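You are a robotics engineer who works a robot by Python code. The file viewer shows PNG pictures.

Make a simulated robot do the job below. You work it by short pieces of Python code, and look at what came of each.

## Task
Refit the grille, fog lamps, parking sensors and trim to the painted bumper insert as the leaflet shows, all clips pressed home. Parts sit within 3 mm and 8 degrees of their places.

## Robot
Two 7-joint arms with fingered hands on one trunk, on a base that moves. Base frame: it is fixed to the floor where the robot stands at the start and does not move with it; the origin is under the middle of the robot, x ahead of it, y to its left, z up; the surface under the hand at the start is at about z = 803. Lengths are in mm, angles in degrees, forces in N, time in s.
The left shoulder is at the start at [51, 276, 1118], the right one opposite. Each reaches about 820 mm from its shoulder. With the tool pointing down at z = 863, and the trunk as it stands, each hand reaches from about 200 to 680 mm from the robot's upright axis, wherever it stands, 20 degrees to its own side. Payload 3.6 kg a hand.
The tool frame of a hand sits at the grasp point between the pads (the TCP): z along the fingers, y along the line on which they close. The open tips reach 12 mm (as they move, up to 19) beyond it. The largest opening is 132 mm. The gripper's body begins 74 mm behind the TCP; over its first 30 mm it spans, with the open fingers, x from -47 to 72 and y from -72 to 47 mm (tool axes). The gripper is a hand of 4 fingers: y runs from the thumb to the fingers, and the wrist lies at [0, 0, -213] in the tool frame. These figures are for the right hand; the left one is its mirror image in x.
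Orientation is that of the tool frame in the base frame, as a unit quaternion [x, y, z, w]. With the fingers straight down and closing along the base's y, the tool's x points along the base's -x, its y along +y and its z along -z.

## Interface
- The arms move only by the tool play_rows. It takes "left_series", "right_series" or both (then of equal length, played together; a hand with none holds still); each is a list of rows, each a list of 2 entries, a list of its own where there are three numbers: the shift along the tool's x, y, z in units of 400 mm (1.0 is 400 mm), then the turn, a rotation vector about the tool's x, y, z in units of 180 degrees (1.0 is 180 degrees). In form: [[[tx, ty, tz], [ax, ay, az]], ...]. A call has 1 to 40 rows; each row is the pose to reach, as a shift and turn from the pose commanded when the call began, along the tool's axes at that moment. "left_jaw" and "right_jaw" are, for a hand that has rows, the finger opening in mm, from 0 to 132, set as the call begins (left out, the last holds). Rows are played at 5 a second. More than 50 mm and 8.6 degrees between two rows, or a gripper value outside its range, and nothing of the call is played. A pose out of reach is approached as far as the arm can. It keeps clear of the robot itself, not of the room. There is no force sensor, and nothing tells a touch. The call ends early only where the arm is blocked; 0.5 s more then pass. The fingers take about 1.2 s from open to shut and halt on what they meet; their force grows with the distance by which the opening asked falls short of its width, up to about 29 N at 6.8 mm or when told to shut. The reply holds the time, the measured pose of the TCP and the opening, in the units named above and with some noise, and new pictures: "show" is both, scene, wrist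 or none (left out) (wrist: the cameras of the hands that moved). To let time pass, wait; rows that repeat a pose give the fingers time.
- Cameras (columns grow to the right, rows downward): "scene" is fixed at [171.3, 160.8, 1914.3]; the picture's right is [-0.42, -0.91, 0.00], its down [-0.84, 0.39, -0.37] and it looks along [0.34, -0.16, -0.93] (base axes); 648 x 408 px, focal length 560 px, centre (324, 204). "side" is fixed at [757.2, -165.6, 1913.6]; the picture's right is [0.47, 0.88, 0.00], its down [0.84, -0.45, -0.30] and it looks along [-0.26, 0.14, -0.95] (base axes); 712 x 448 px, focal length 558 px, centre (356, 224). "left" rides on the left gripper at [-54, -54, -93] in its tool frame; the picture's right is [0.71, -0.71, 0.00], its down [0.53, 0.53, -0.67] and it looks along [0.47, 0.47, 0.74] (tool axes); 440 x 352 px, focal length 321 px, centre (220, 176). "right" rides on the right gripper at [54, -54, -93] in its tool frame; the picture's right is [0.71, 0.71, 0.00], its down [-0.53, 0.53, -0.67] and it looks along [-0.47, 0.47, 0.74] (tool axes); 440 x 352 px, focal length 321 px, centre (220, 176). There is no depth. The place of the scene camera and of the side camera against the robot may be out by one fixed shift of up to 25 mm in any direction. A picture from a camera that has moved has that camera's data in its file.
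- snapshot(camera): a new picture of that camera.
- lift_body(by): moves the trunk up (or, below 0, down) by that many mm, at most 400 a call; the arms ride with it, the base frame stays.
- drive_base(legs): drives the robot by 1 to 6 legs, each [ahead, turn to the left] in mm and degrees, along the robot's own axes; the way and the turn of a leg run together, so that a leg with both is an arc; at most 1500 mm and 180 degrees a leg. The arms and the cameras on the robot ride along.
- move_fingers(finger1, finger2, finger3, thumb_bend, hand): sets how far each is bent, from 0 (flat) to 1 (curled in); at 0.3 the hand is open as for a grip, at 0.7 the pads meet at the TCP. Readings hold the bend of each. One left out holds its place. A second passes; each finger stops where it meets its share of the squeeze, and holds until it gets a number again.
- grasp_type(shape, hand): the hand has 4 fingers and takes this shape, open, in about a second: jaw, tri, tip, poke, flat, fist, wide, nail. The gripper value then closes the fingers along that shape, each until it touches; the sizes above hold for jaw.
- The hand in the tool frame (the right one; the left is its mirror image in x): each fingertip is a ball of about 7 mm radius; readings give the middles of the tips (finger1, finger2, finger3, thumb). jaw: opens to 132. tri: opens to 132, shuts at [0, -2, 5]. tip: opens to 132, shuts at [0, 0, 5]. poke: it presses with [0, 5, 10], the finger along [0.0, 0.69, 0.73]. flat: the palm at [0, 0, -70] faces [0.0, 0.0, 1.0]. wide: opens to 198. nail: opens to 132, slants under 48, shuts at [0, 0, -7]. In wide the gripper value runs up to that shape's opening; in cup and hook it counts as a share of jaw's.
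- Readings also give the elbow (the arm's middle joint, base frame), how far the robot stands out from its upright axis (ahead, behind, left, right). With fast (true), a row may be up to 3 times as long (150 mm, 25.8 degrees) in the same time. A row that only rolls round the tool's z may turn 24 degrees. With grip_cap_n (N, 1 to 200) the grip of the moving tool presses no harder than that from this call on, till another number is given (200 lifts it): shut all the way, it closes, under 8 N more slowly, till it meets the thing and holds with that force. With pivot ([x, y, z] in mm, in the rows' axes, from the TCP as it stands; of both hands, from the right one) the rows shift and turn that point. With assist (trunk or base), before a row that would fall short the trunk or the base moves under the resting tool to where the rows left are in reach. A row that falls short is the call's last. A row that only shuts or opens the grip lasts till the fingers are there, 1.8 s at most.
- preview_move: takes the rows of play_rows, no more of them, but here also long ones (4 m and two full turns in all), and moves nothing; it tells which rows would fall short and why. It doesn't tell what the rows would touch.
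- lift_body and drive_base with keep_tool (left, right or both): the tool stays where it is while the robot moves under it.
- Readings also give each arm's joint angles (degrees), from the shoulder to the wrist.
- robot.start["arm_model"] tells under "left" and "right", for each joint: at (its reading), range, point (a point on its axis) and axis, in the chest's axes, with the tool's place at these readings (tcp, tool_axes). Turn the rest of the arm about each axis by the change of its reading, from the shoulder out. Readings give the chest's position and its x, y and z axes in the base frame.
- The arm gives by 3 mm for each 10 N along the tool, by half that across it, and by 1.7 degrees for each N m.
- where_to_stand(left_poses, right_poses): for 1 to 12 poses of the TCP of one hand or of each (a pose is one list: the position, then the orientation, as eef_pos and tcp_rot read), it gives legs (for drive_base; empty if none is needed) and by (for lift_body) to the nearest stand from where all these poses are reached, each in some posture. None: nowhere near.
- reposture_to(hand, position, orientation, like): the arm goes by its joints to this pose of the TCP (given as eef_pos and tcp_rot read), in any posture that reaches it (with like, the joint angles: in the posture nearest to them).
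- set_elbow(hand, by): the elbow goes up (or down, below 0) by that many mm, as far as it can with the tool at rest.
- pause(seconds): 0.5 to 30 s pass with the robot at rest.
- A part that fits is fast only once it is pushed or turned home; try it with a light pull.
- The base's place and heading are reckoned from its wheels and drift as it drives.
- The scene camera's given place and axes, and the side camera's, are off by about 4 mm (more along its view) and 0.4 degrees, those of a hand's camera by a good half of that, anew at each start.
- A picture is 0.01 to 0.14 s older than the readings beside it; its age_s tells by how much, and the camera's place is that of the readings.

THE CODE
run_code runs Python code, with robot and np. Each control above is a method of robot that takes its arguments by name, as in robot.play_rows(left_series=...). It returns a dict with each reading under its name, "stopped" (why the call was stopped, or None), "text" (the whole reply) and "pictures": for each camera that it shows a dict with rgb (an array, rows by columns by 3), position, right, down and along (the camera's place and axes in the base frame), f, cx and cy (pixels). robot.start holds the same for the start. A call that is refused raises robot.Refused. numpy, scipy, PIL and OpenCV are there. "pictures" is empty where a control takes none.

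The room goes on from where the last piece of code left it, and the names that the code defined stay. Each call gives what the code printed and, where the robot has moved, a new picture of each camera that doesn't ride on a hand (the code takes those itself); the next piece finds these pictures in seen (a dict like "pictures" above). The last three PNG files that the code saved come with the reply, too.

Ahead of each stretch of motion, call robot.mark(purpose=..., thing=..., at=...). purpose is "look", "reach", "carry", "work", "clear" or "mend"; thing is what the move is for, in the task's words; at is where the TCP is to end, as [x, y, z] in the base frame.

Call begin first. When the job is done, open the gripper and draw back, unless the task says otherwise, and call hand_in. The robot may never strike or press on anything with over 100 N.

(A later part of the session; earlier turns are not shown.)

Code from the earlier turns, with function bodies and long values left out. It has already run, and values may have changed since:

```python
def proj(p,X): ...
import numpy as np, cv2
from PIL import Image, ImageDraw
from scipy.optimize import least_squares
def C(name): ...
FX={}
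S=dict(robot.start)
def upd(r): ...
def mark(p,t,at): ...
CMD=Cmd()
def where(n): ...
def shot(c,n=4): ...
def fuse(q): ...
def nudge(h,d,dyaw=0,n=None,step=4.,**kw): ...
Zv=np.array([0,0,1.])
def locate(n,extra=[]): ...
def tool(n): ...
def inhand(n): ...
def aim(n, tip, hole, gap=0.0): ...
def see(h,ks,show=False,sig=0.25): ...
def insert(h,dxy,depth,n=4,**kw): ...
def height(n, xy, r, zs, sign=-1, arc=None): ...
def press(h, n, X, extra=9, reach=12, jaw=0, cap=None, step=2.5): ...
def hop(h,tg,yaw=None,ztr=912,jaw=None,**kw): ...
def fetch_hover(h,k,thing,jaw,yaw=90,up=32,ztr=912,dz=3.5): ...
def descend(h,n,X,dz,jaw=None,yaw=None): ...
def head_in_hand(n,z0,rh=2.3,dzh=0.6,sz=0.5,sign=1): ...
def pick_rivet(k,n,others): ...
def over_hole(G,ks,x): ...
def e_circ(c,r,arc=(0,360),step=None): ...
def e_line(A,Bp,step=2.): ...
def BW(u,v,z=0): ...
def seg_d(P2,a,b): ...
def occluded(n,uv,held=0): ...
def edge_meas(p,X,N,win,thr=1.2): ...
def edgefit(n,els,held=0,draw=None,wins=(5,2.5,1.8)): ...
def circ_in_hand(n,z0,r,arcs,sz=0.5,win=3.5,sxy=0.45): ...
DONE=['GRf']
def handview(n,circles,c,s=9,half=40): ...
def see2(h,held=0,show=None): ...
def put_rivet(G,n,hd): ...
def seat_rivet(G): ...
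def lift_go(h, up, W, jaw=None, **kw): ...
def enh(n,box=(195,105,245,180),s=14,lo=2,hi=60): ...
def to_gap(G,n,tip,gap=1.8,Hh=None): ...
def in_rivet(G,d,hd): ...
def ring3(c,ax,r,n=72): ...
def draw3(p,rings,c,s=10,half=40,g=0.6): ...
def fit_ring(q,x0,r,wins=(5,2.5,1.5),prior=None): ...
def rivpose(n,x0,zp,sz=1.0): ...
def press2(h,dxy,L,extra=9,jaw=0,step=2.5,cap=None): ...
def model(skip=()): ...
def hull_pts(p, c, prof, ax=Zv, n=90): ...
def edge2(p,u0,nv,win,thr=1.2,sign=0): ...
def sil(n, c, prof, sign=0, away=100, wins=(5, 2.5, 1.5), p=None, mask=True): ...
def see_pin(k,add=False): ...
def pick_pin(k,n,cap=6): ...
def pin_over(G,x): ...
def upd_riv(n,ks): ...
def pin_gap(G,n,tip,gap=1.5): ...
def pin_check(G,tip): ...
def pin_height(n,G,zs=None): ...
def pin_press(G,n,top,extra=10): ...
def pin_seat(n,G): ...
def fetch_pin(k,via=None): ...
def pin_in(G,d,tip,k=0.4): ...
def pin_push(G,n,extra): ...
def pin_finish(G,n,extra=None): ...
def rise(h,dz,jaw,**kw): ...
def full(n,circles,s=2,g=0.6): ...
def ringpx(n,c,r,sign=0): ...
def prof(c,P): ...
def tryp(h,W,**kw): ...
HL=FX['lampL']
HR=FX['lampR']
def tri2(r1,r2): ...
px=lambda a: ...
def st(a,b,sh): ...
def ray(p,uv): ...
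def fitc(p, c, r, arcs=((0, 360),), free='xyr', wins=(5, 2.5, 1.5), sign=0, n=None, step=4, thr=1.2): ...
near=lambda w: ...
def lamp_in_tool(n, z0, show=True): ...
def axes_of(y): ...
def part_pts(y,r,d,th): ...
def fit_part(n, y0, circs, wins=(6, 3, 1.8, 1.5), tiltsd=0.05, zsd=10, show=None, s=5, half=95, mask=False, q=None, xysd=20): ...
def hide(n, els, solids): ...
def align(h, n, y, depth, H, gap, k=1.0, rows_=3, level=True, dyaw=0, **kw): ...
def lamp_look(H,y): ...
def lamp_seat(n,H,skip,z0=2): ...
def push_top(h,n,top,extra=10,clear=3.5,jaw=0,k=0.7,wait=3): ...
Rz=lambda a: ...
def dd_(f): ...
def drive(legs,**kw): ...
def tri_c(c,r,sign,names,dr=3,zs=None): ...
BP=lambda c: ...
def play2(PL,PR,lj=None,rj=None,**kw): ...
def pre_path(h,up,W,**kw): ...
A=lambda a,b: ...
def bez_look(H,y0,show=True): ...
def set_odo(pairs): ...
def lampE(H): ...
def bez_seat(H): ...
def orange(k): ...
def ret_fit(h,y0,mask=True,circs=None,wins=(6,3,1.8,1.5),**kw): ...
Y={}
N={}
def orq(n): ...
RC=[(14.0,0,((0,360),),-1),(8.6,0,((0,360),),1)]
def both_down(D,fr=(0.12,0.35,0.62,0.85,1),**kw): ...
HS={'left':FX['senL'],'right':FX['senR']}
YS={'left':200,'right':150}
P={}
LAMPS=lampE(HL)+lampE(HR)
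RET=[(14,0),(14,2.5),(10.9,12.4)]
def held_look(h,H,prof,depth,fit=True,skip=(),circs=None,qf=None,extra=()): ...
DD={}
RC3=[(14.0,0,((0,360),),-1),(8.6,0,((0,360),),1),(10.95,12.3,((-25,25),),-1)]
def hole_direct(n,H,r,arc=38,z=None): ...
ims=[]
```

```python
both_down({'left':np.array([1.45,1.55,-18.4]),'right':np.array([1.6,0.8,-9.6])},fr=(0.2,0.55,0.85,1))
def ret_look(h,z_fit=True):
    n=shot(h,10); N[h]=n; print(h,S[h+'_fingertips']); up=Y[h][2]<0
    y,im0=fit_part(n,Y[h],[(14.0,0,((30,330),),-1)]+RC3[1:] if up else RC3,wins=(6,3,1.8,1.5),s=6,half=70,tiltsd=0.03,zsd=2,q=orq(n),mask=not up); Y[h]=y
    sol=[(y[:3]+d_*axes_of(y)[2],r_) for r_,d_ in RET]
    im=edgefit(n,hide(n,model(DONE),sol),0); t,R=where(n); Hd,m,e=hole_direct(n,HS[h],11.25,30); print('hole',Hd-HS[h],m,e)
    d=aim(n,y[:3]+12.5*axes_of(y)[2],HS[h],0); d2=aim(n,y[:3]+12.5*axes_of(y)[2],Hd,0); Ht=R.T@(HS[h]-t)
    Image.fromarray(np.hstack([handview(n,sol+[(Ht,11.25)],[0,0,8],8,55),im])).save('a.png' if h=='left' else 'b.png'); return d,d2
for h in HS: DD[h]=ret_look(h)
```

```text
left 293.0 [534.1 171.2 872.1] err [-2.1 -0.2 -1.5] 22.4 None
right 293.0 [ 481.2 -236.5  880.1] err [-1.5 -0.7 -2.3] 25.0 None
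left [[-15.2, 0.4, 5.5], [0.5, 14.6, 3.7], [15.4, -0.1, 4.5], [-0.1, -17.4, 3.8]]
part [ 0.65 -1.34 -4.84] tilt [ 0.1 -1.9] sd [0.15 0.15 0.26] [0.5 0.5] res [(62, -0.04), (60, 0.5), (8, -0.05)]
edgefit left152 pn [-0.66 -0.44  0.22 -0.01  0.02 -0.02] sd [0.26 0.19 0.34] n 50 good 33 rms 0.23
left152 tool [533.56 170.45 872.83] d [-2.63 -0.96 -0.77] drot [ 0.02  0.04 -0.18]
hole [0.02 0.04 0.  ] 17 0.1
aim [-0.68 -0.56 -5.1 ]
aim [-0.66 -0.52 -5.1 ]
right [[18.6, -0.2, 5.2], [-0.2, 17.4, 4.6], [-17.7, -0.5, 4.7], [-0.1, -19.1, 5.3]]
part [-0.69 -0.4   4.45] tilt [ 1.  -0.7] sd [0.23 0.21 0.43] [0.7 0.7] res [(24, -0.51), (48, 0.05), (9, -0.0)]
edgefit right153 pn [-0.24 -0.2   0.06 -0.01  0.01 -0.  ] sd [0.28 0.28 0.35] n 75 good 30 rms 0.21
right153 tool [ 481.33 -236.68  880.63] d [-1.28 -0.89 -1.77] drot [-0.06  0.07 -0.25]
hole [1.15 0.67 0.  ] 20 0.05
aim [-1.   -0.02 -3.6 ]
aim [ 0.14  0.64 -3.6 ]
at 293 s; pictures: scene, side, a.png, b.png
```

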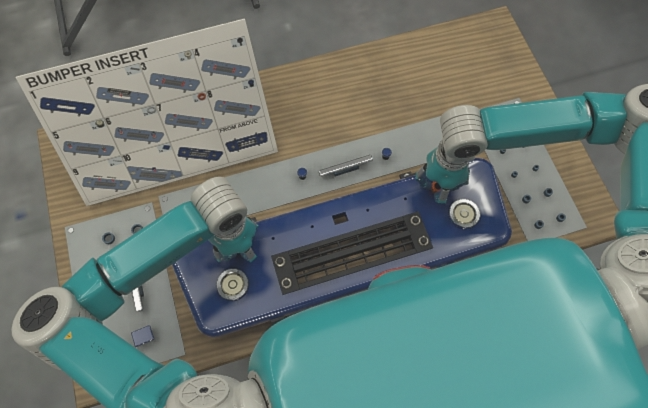

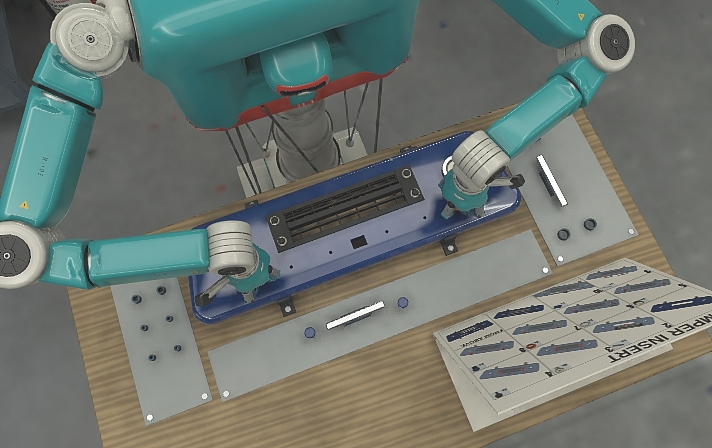

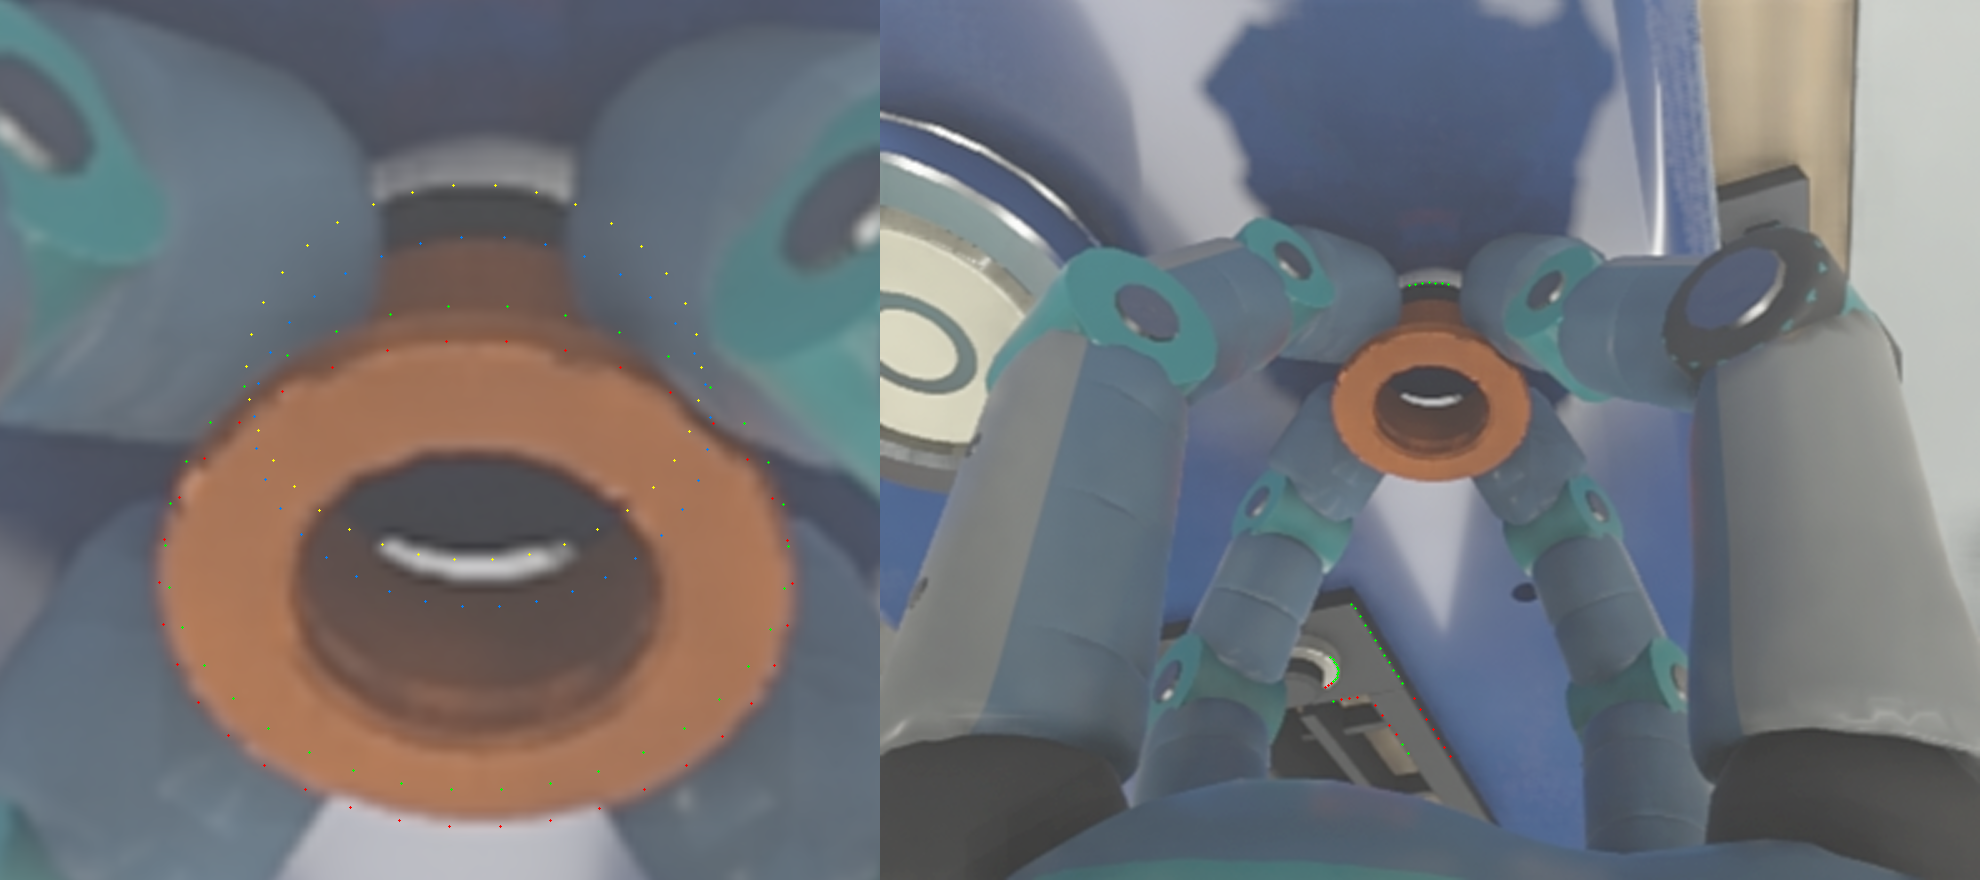

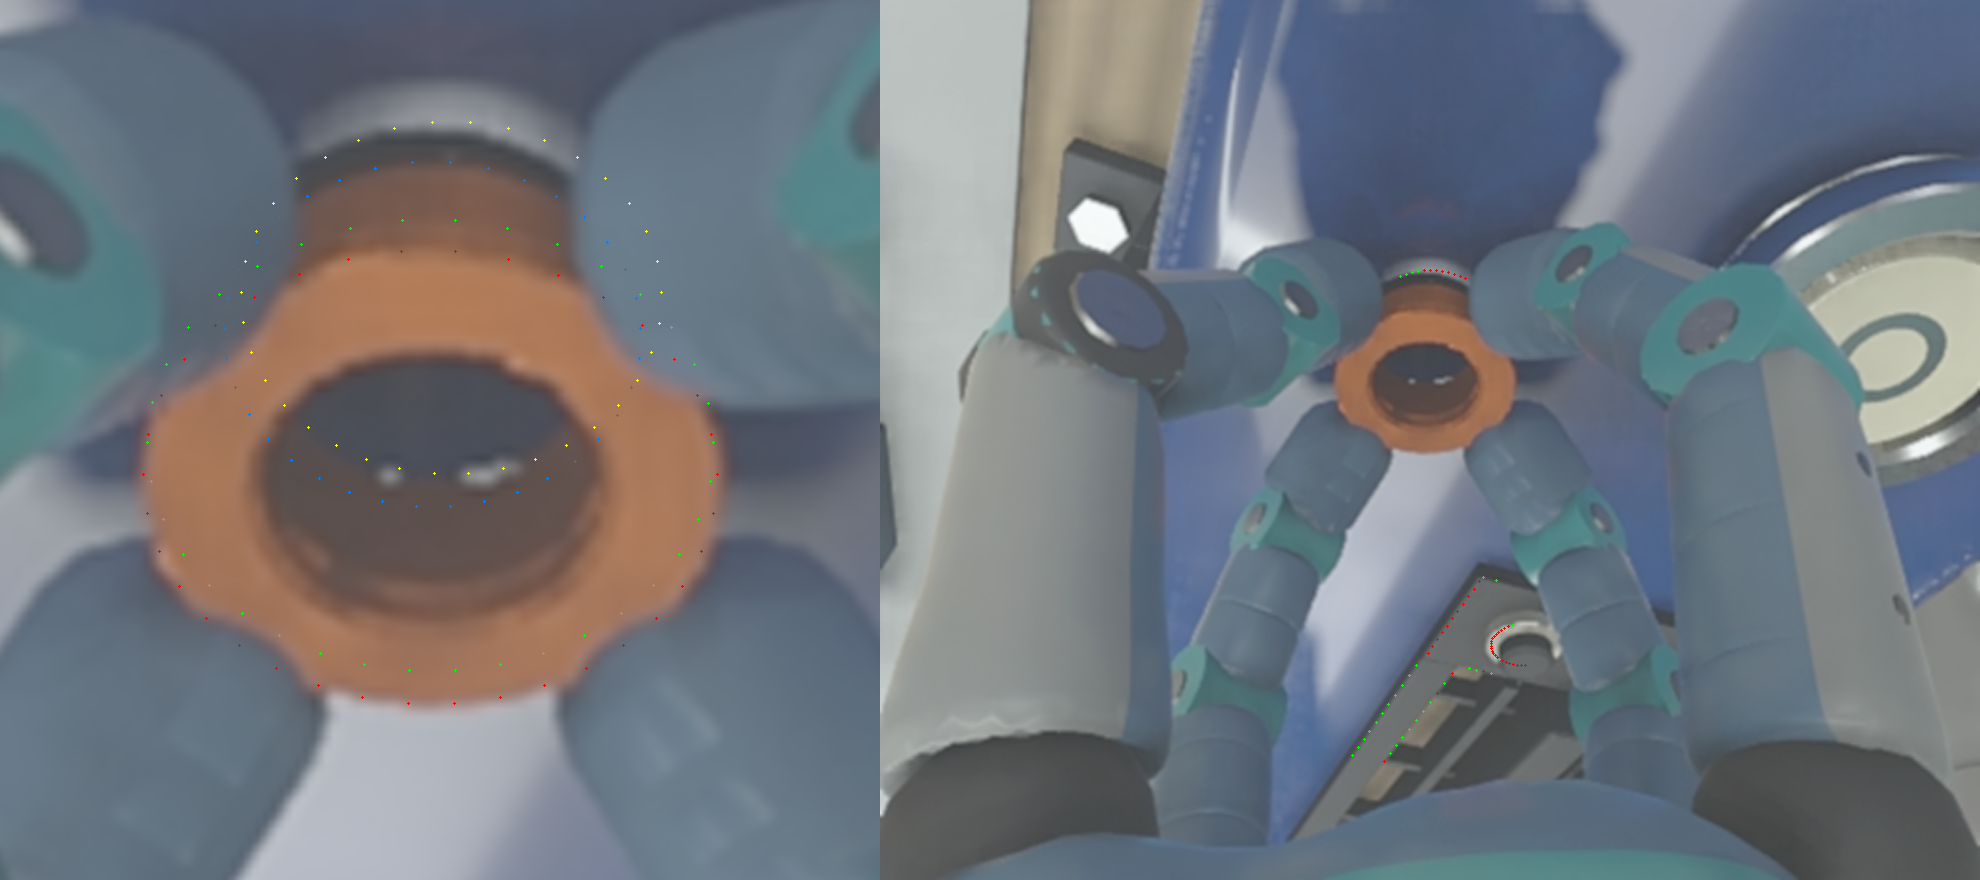

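```python
both_down({'left':np.array([-0.1,-0.1,-0.9]),'right':np.array([0.1,0.3,-7.0])},fr=(0.25,0.5,0.75,1))
for h in HS: DD[h]=ret_look(h)
```

```text
left 294.4 [534.8 170.5 872.8] err [-1.3 -0.8  0.1] 22.2 None
right 294.4 [ 481.9 -237.2  874.8] err [-0.9 -1.7 -0.6] 25.8 None
left [[-15.2, 0.4, 5.5], [0.5, 14.6, 3.7], [15.4, -0.1, 4.5], [-0.1, -17.4, 3.8]]
part [ 0.64 -1.35 -4.67] tilt [ 0.2 -2.2] sd [0.15 0.15 0.27] [0.5 0.5] res [(62, -0.03), (60, 0.34), (8, 0.0)]
edgefit left154 pn [-1.09 -0.29  0.28 -0.01  0.03 -0.04] sd [0.32 0.24 0.45] n 44 good 23 rms 0.21
left154 tool [533.94 169.91 873.04] d [-2.16 -1.41  0.34] drot [ 0.01  0.02 -0.17]
hole [ 0.18 -0.03  0.  ] 17 0.1
aim [-1.14 -0.02 -5.14]
aim [-0.96 -0.05 -5.14]
right [[18.6, -0.2, 5.2], [-0.2, 17.4, 4.6], [-19.3, 0.9, 4.3], [-0.1, -19.1, 5.3]]
part [-0.7  -0.41  3.75] tilt [0.  0.1] sd [0.36 0.32 0.64] [0.9 0.8] res [(26, -0.03), (55, 0.08)]
edgefit right155 pn [-0.1  -0.39 -0.5  -0.05 -0.    0.  ] sd [0.29 0.48 0.39] n 61 good 28 rms 0.26
right155 tool [ 481.32 -237.66  874.22] d [-1.39 -2.17 -1.18] drot [-0.03  0.15 -0.09]
hole [ 0.71 -0.5   0.  ] 20 0.1
aim [-0.94  0.67  2.11]
aim [-0.24  0.17  2.11]
at 294 s; pictures: scene, side, a.png, b.png
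```

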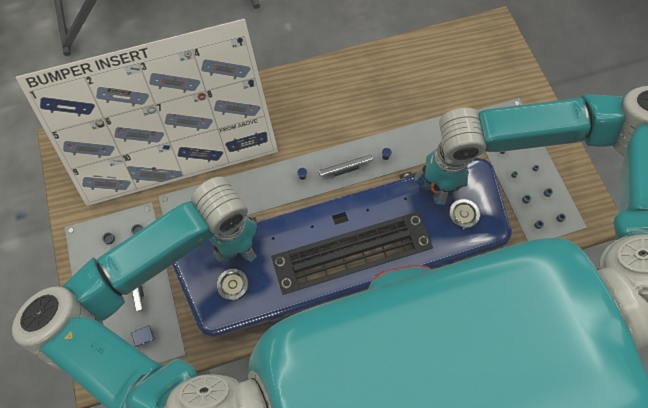

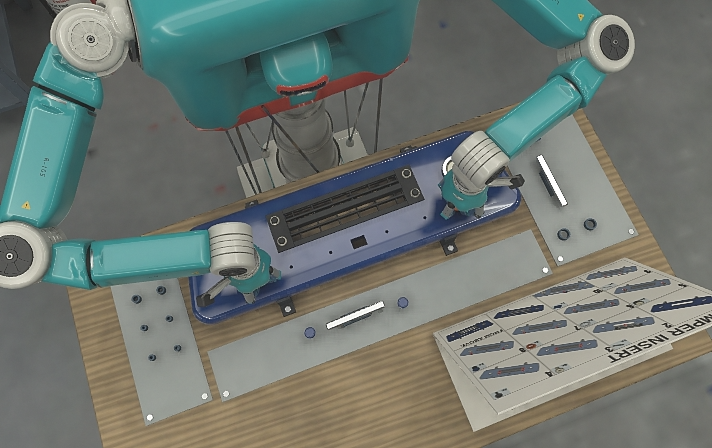

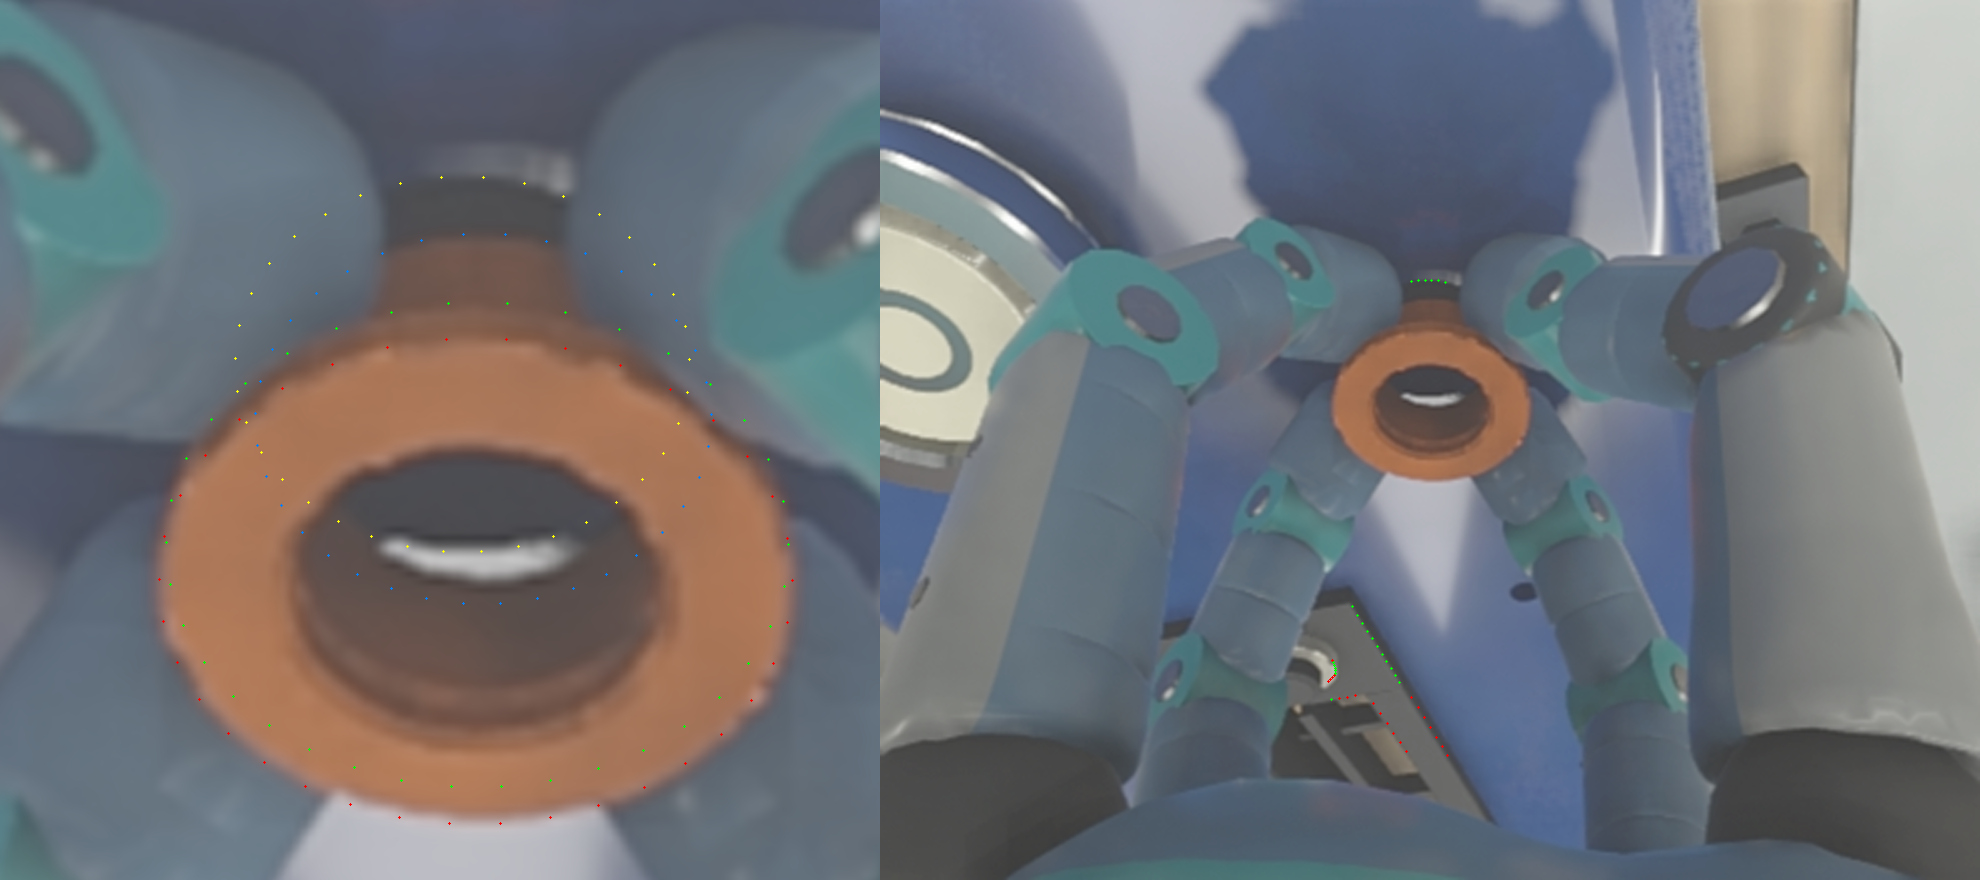

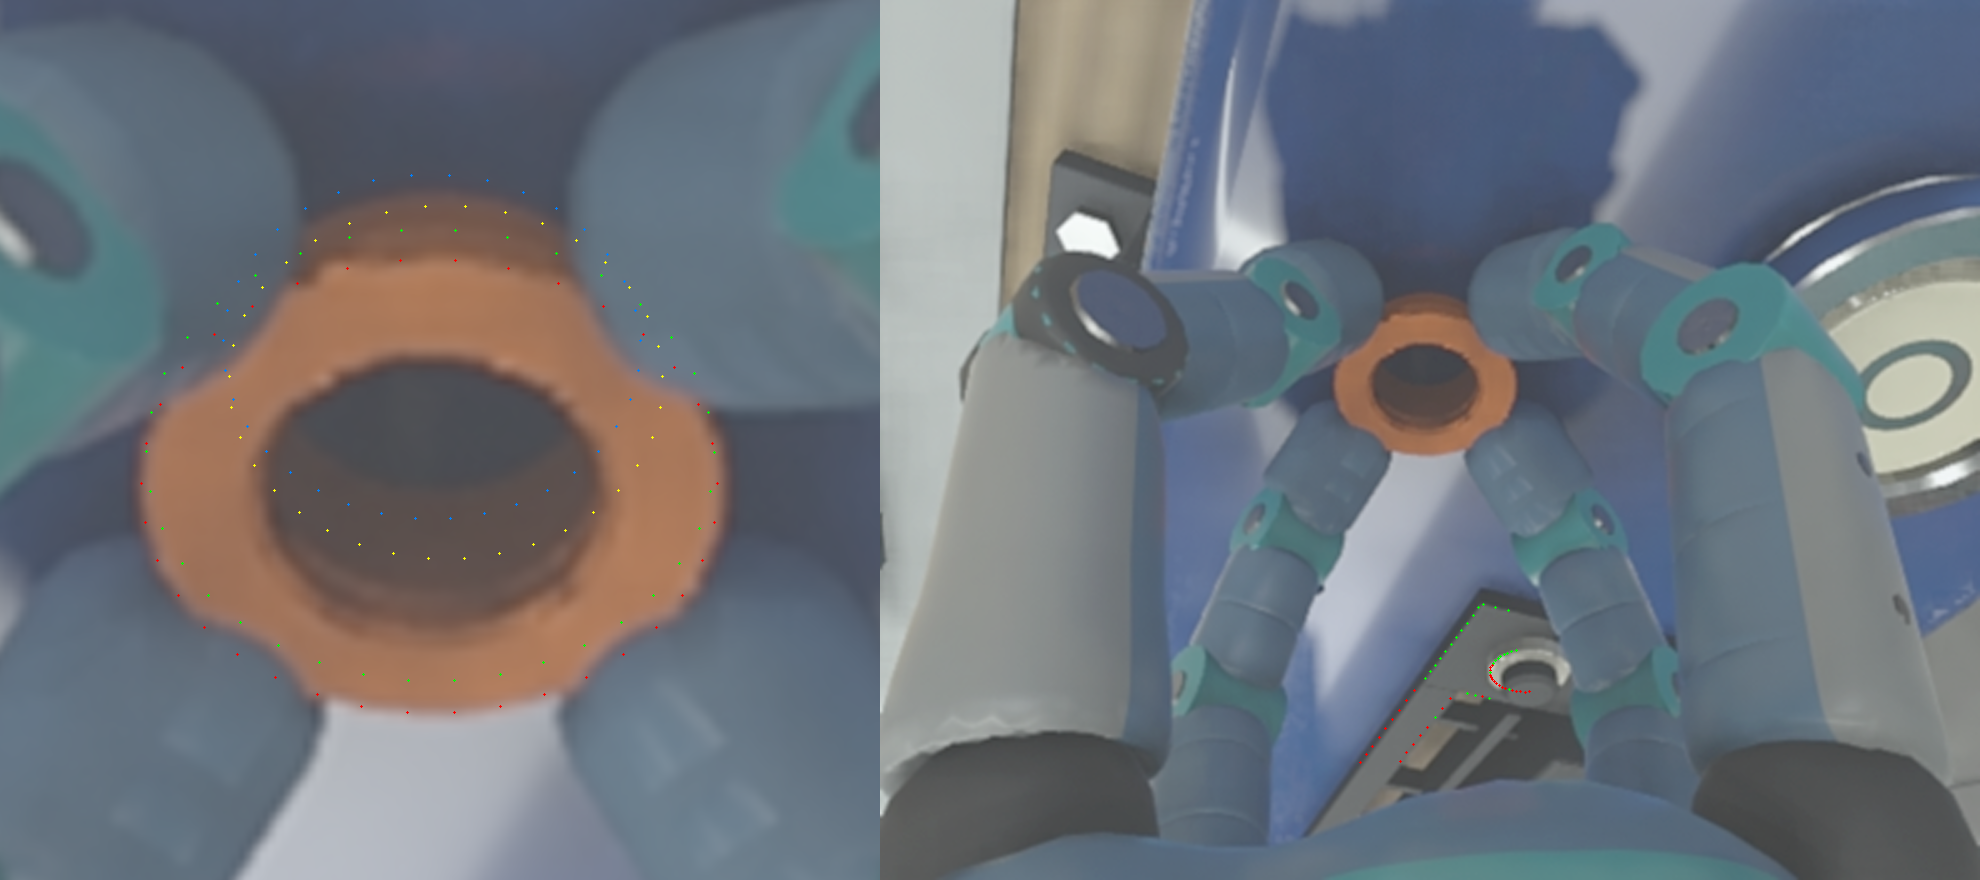

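```python
mark('work','sensor retainer',HS['right']+[0,0,15])
pl,pr=CMD['left'],CMD['right']
play2([(pl[0]+[0,0,0.6],pl[1])]*2,[pr]*2,lj=37,rj=37)
ims=[]
for h in HS:
    n=shot(h,10); N[h]=n; print(S[h+'_fingertips']); ims.append(handview(n,[(tool(n)[1].T@(HS[h]-tool(n)[0]),11.25)],[0,0,8],7,62))
Image.fromarray(np.hstack(ims)).save('a.png')
```

```text
left 295.9 [534.7 170.7 873.3] err [-1.4 -0.6  0. ] 36.9 None
right 295.9 [ 482.5 -236.6  873. ] err [-0.3 -1.1 -2.4] 37.0 None
[[-25.5, -0.4, 6.1], [-0.1, 24.9, 4.3], [23.7, 0.2, 4.8], [0.2, -24.5, 4.7]]
[[24.4, 0.0, 5.0], [0.3, 24.4, 5.3], [-25.8, 0.2, 6.4], [0.6, -24.8, 5.7]]
at 296 s; pictures: scene, side, a.png
```

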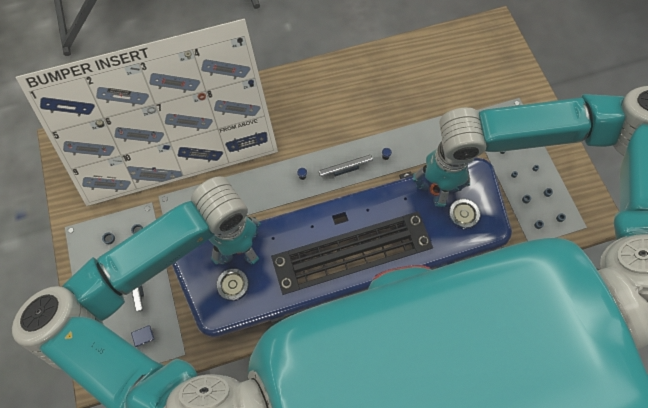

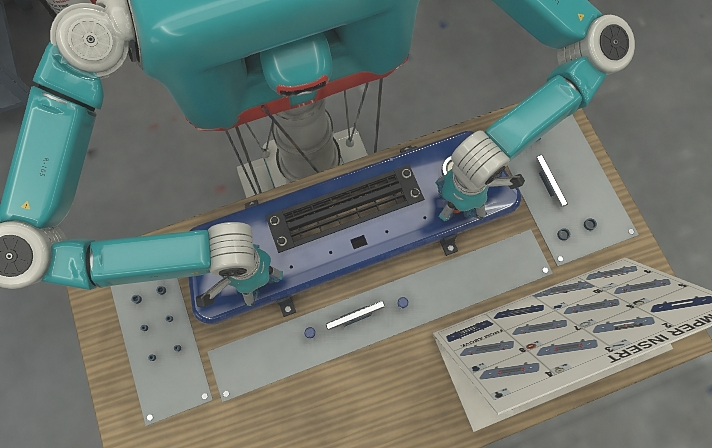

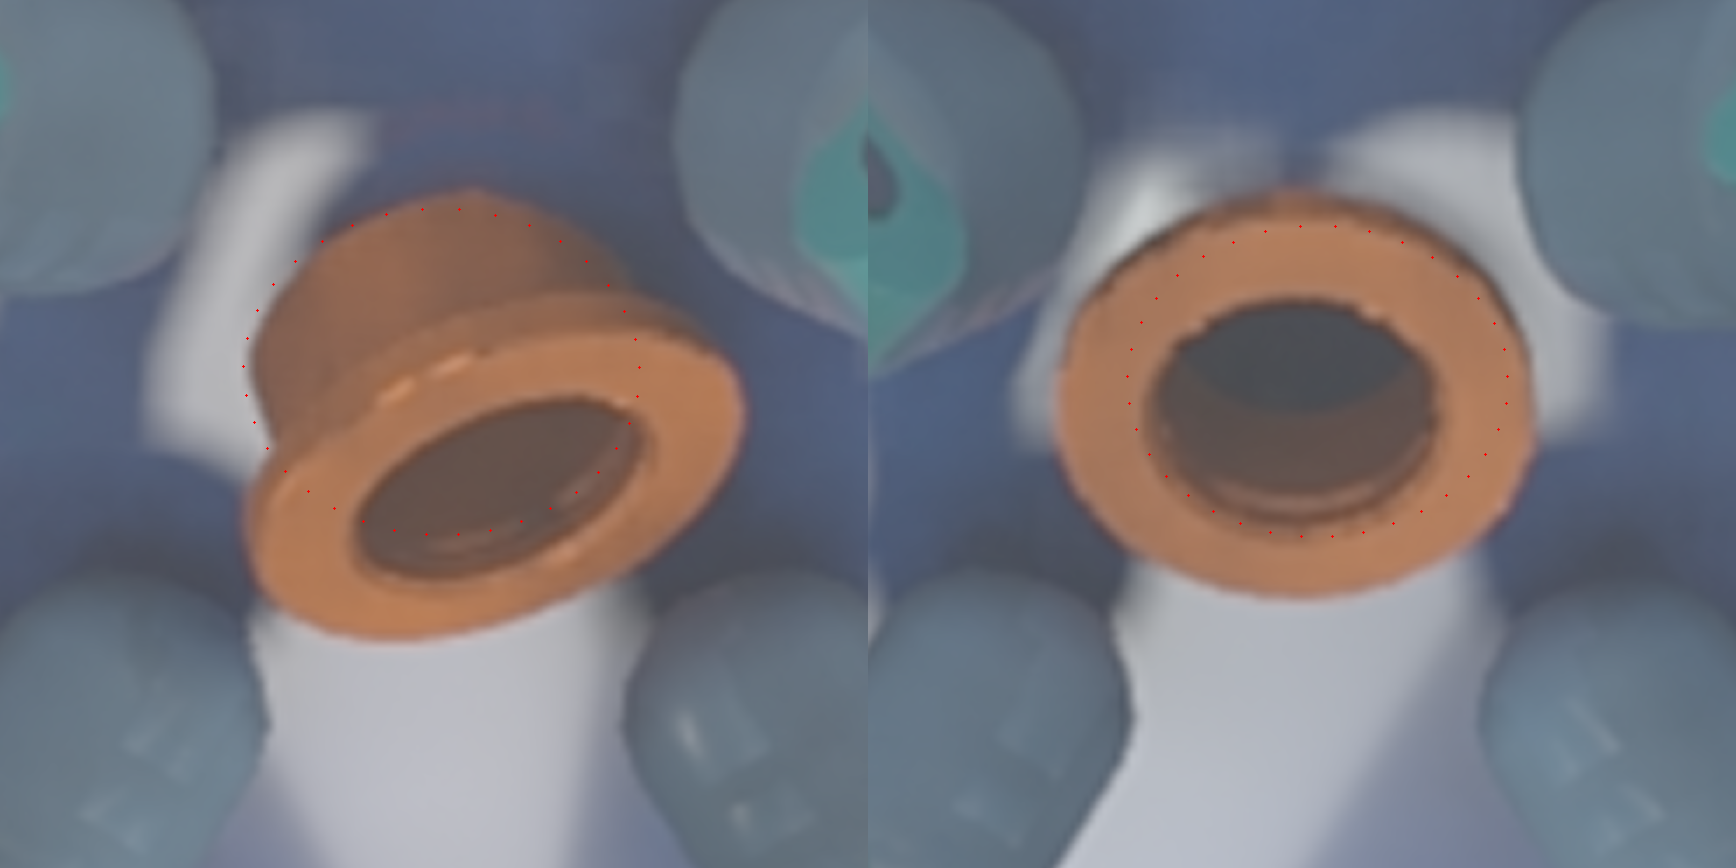

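```python
n=N['left']; t,R=tool(n); im=edgefit(n,hide(n,model(DONE+['senL']),[([0,0,3],20),([0,0,13],14)]),0); t,R=where(n); Ht=R.T@(HS['left']-t); print('hole in tool',Ht)
q=inhand(n); u0=proj(q,np.array([0,0,8.])); x0,y0_=int(u0[0]-62),int(u0[1]-62)
pts_in=np.array([(355,530),(400,575),(440,580),(520,560),(600,510),(648,440),(620,405),(570,397),(480,420),(400,465)])/7+[x0,y0_]
pts_out=np.array([(247,540),(290,620),(390,641),(500,625),(620,570),(710,490),(745,410),(715,352),(640,330),(520,345),(400,392),(290,470)])/7+[x0,y0_]
def f(y):
    r=[]
    for P_,rr in((pts_in,8.6),(pts_out,14)):
        U=proj(q,part_pts(y,rr,0,np.radians(np.arange(0,360,1.)))[0]); r+=list(np.min(np.linalg.norm(U[None]-P_[:,None],axis=2),1))
    return r
s=least_squares(f,[2,-4,2,-0.1,0.4],diff_step=1e-2); print(s.x,np.round(s.fun,1))
y,im1=fit_part(n,s.x,RC,wins=(3,1.8,1.5),s=7,half=62,tiltsd=0.2,zsd=3,q=orq(n))
a=axes_of(y)[2]; print('tilt',np.degrees(np.arccos(a[2])),'bottom',y[:3]+12.5*a)
def draw_part(n,y,prof,s=7,half=62,extra=()):
    q=inhand(n); im=handview(n,list(extra),[0,0,8],s,half); u0=proj(q,np.array([0,0,8.])); o=[int(u0[0]-half),int(u0[1]-half)]
    for (r_,d_),col in zip(prof,[(0,255,0),(0,128,255),(255,255,0),(255,0,255),(0,255,255)]):
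        for u in (proj(q,part_pts(y,r_,d_,np.radians(np.arange(0,360,8.)))[0])-o)*s: cv2.circle(im,(int(u[0]),int(u[1])),1,col,-1)
    return im
Image.fromarray(np.hstack([im1,draw_part(n,y,RET,extra=[(Ht,11.25)])])).save('a.png'); yL=y
n=N['right']; im=edgefit(n,hide(n,model(DONE+['senR']),[([0,0,10],15)]),0); t,R=where(n); y,im1=fit_part(n,R.T@(HS['right']+[0,0,2.5]-t),RC,wins=(8,4,1.8,1.5),s=7,half=62,tiltsd=0.05,zsd=3,q=orq(n)); print('right top',t+R@y[:3]-HS['right']); yR=y
```

```text
edgefit left156 pn [-0.97  0.13 -0.14  0.01  0.02 -0.04] sd [0.32 0.44 0.37] n 70 good 43 rms 0.3
left156 tool [533.77 170.32 873.37] d [-2.32 -1.    0.07] drot [ 0.1   0.07 -0.17]
hole in tool [ 0.78 -0.77 13.29]
[ 2.77 -2.    3.18 -0.54 -0.01] [0.8 1.1 0.7 0.8 1.4 0.5 0.1 0.2 0.5 0.5 0.8 0.2 0.7 1.2 0.9 0.2 0.1 0.2 0.1 0.3 0.3 0.4]
part [ 4.04 -0.92  5.12] tilt [-28.  -0.] sd [0.25 0.24 0.44] [0.4 0.4] res [(69, 0.02), (49, 0.1)]
tilt 26.065858493745438 bottom [-1.45 -0.93 16.35]
edgefit right157 pn [-0.69 -0.44 -0.26 -0.03  0.02  0.03] sd [0.28 0.48 0.38] n 72 good 33 rms 0.26
right157 tool [ 481.06 -237.65  873.62] d [-1.66 -2.15 -1.78] drot [-0.05  0.17 -0.2 ]
part [-1.45  0.33 11.5 ] tilt [ 0.4 -0.9] sd [0.28 0.27 0.53] [0.7 0.6] res [(74, -0.16), (60, 0.12)]
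right top [0.45 0.36 2.03]
at 296 s; pictures: a.png
```

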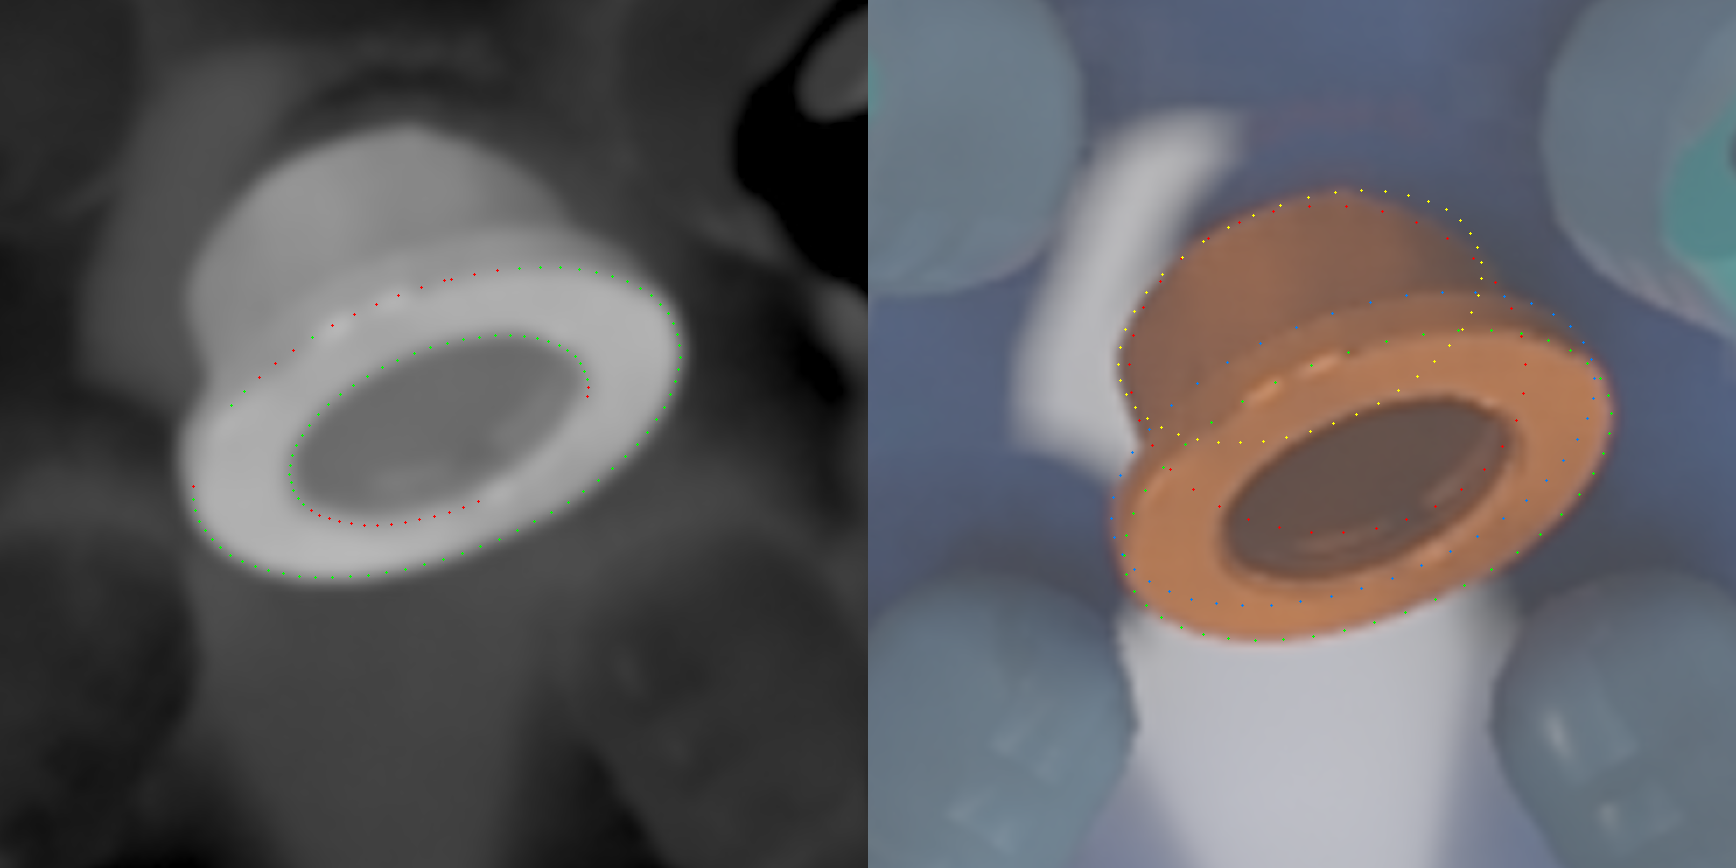

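```python
mark('mend','sensor retainer',BW(74,181,16))
t,R=tool(N['left'])
nudge('left',R@np.array([2.0,-0.7,0.3]),n=1)
upd(robot.move_fingers(finger2=0.7,thumb_bend=0.7,hand='left')); print(S['left_fingertips'],S['left_bend'])
n=shot('left',8); y,im1=fit_part(n,yL-[2,-0.7,0.3,0,0],RC,wins=(6,3,1.8,1.5),s=7,half=62,tiltsd=0.2,zsd=3,q=orq(n),mask=True)
Image.fromarray(draw_part(n,y,RET)).save('a.png')
```

```text
left t 296.4 pos [535.76 169.73 873.9 ] err [-1.67  0.06  0.9 ] rot err [ 0.07  0.09 -0.12] yaw -160.1 w 37.0 stop None
[[-24.7, 0.0, 5.2], [0.2, 24.5, 6.6], [25.0, -0.6, 5.3], [0.6, -19.6, 6.2]] [0.59, 0.59, 0.59, 0.64]
part [1.6  1.04 5.84] tilt [-28.7   0.5] sd [0.41 0.44 0.78] [0.6 0.5] res [(52, 0.0), (53, 0.01)]
at 298 s; pictures: scene, side, a.png
```

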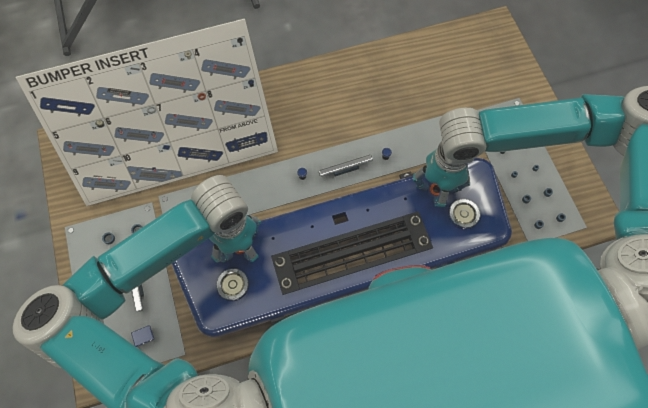

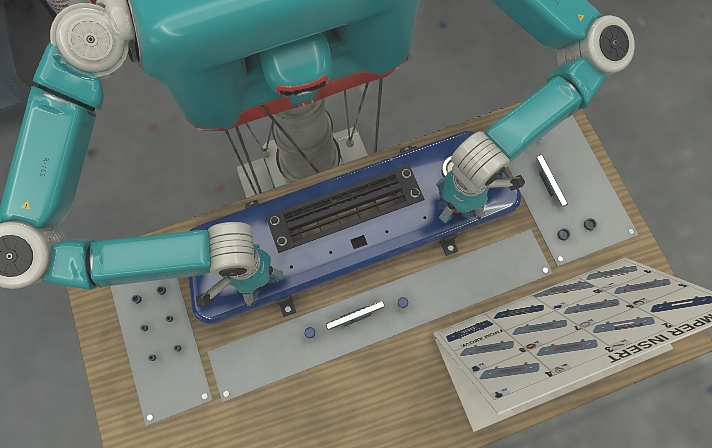

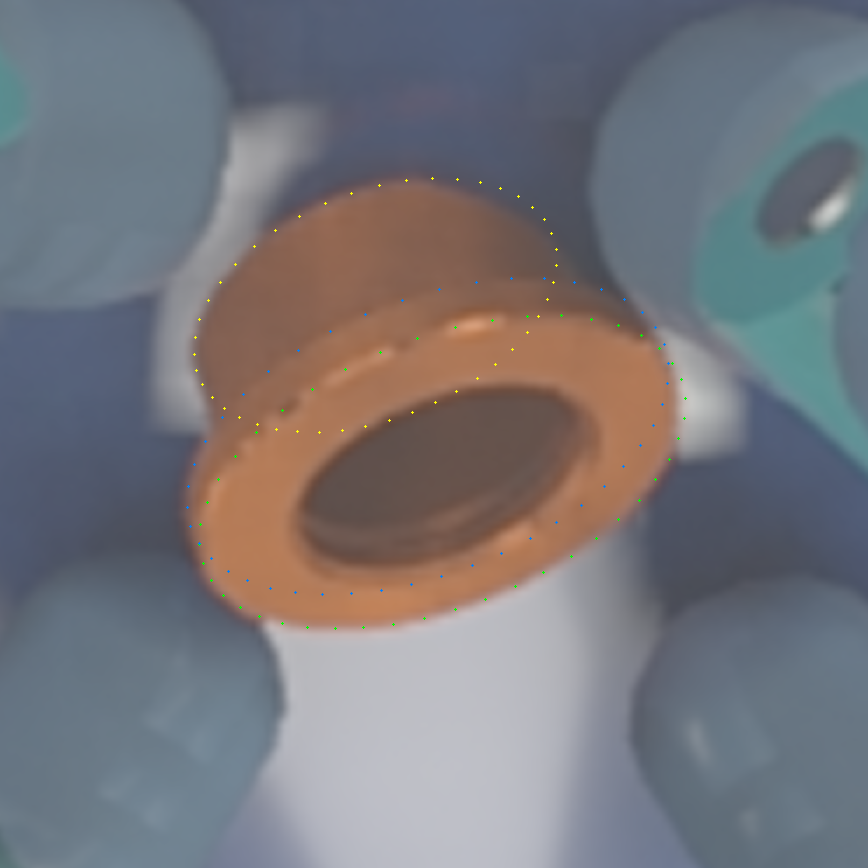

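```python
t,R=tool(n)
nudge('left',R@np.array([-0.8,0.5,-1.1]),n=1)
upd(robot.move_fingers(finger2=0.7,thumb_bend=0.7,hand='left')); print(S['left_fingertips'],S['left_bend'])
n=shot('left',8); y,im1=fit_part(n,y+[0.8,-0.5,0.3,0,0],RC,wins=(6,3,1.8,1.5),s=7,half=62,tiltsd=0.2,zsd=3,q=orq(n),mask=True)
Image.fromarray(draw_part(n,y,RET)).save('a.png')
```

```text
left t 298.2 pos [536.17 169.23 873.8 ] err [-0.52 -1.02 -0.29] rot err [ 0.09 -0.07 -0.21] yaw -160.2 w 16.0 stop None
[[-24.7, 0.0, 5.2], [0.3, 22.4, 6.6], [25.0, -0.6, 5.3], [0.4, -14.1, 8.3]] [0.59, 0.6, 0.59, 0.69]
part [0.79 1.74 4.33] tilt [-25.9 -15.8] sd [0.63 0.75 1.22] [0.7 0.6] res [(44, -0.1), (32, 0.16)]
at 299 s; pictures: scene, side, a.png
```

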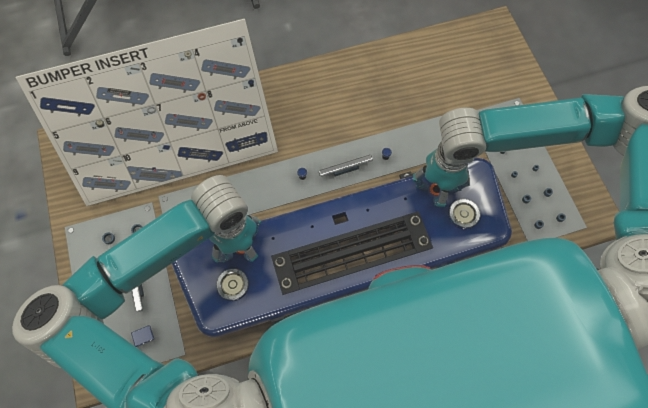

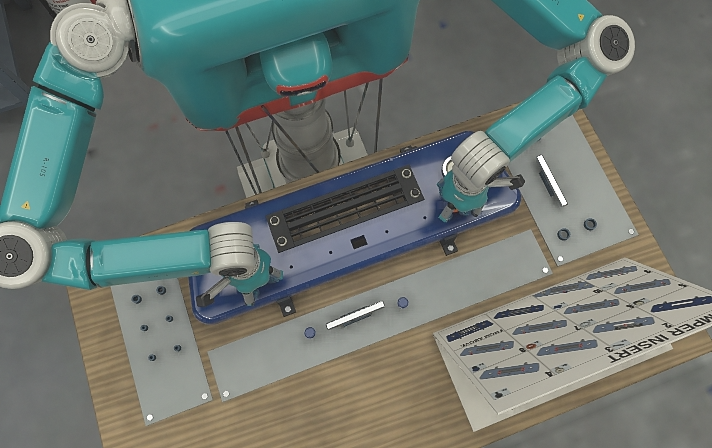

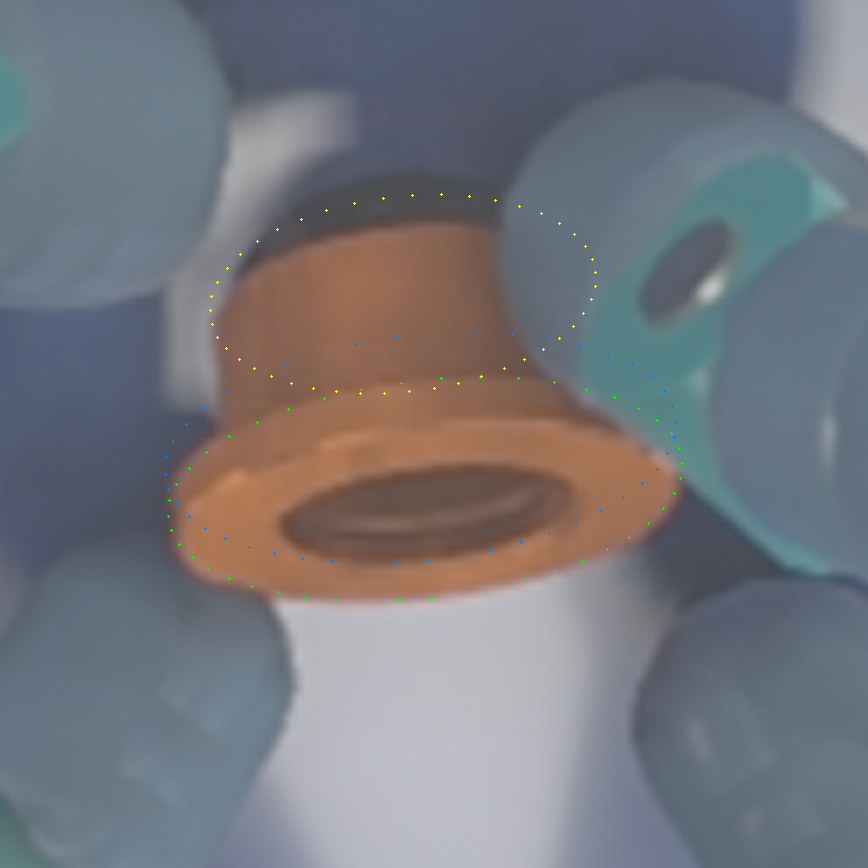

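```python
n=shot('left',12); q=inhand(n); im=edgefit(n,hide(n,model(DONE+['senL']),[([0,0,3],20),([0,0,13],14)]),0); t,R=where(n); Ht=R.T@(HS['left']-t); print('hole in tool',Ht)
def fit_pts(n,sets,y0,s=7,half=62):
    q=inhand(n); u0=proj(q,np.array([0,0,8.])); o=np.array([int(u0[0]-half),int(u0[1]-half)])
    def f(y):
        r=[]
        for P_,rr,dd in sets:
            U=proj(q,part_pts(y,rr,dd,np.radians(np.arange(0,360,0.5)))[0]); r+=list(np.min(np.linalg.norm(U[None]-(np.array(P_)/s+o)[:,None],axis=2),1))
        return r
    s_=least_squares(f,y0,diff_step=1e-2); print(s_.x.round(2),np.round(s_.fun,1)); return s_.x
y=fit_pts(n,[([(280,522),(330,492),(400,472),(480,464),(550,472),(575,492),(540,528),(470,552),(390,563),(310,555)],8.6,0),
 ([(175,540),(230,488),(330,447),(440,424),(540,420),(640,440),(678,480),(630,545),(540,578),(440,596),(340,601),(230,588)],14,0),
 ([(250,262),(330,233),(420,221),(480,224)],10.9,12.3)],[1,3,4,-0.5,-0.6])
a=axes_of(y)[2]; print('tilt',np.degrees(np.arccos(a[2])),'axis',a,'bottom',y[:3]+12.5*a)
for r_,d_ in RET:
    P_=part_pts(y,r_,d_,np.radians(np.arange(0,360,5.)))[0]; print(r_,d_,'lowest',P_[P_[:,2].argmax()].round(1),'highest',P_[P_[:,2].argmin()].round(1),'dist to tips',[round(float(np.linalg.norm(P_-np.array(T_),axis=1).min()),1) for T_ in S['left_fingertips']])
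Image.fromarray(np.hstack([draw_part(n,y,RET,extra=[(Ht,11.25)]),full(n,[],s=2.5)[:868]])).save('a.png'); yL=y
```

```text
edgefit left160 pn [-0.54 -0.29 -0.15 -0.    0.   -0.01] sd [0.32 0.43 0.37] n 70 good 45 rms 0.28
left160 tool [535.96 169.   875.6 ] d [-0.73 -1.25  1.5 ] drot [ 0.05 -0.27 -0.17]
hole in tool [-1.24  0.92 15.51]
[ 1.42  2.34  3.82 -0.57 -0.35] [0.6 0.5 0.3 0.3 0.3 1.  1.2 1.  0.9 1.2 0.8 0.9 0.2 0.3 0.4 0.1 0.6 1.2 1.1 0.7 0.4 0.1 1.  0.7 0.3 0.1]
tilt 33.83997492821435 axis [-0.48 -0.29  0.83] bottom [-4.54 -1.26 14.21]
14 0 lowest [11.6  8.  11.6] highest [-8.7 -3.3 -4. ] dist to tips [16.4, 6.7, 12.2, 9.0]
14 2.5 lowest [10.4  7.3 13.7] highest [-9.9 -4.  -1.9] dist to tips [14.3, 8.2, 14.1, 6.5]
10.9 12.4 lowest [ 3.4  3.2 20.2] highest [-12.4  -5.6   8.1] dist to tips [11.3, 17.9, 24.2, 5.0]
at 299 s; pictures: a.png
```

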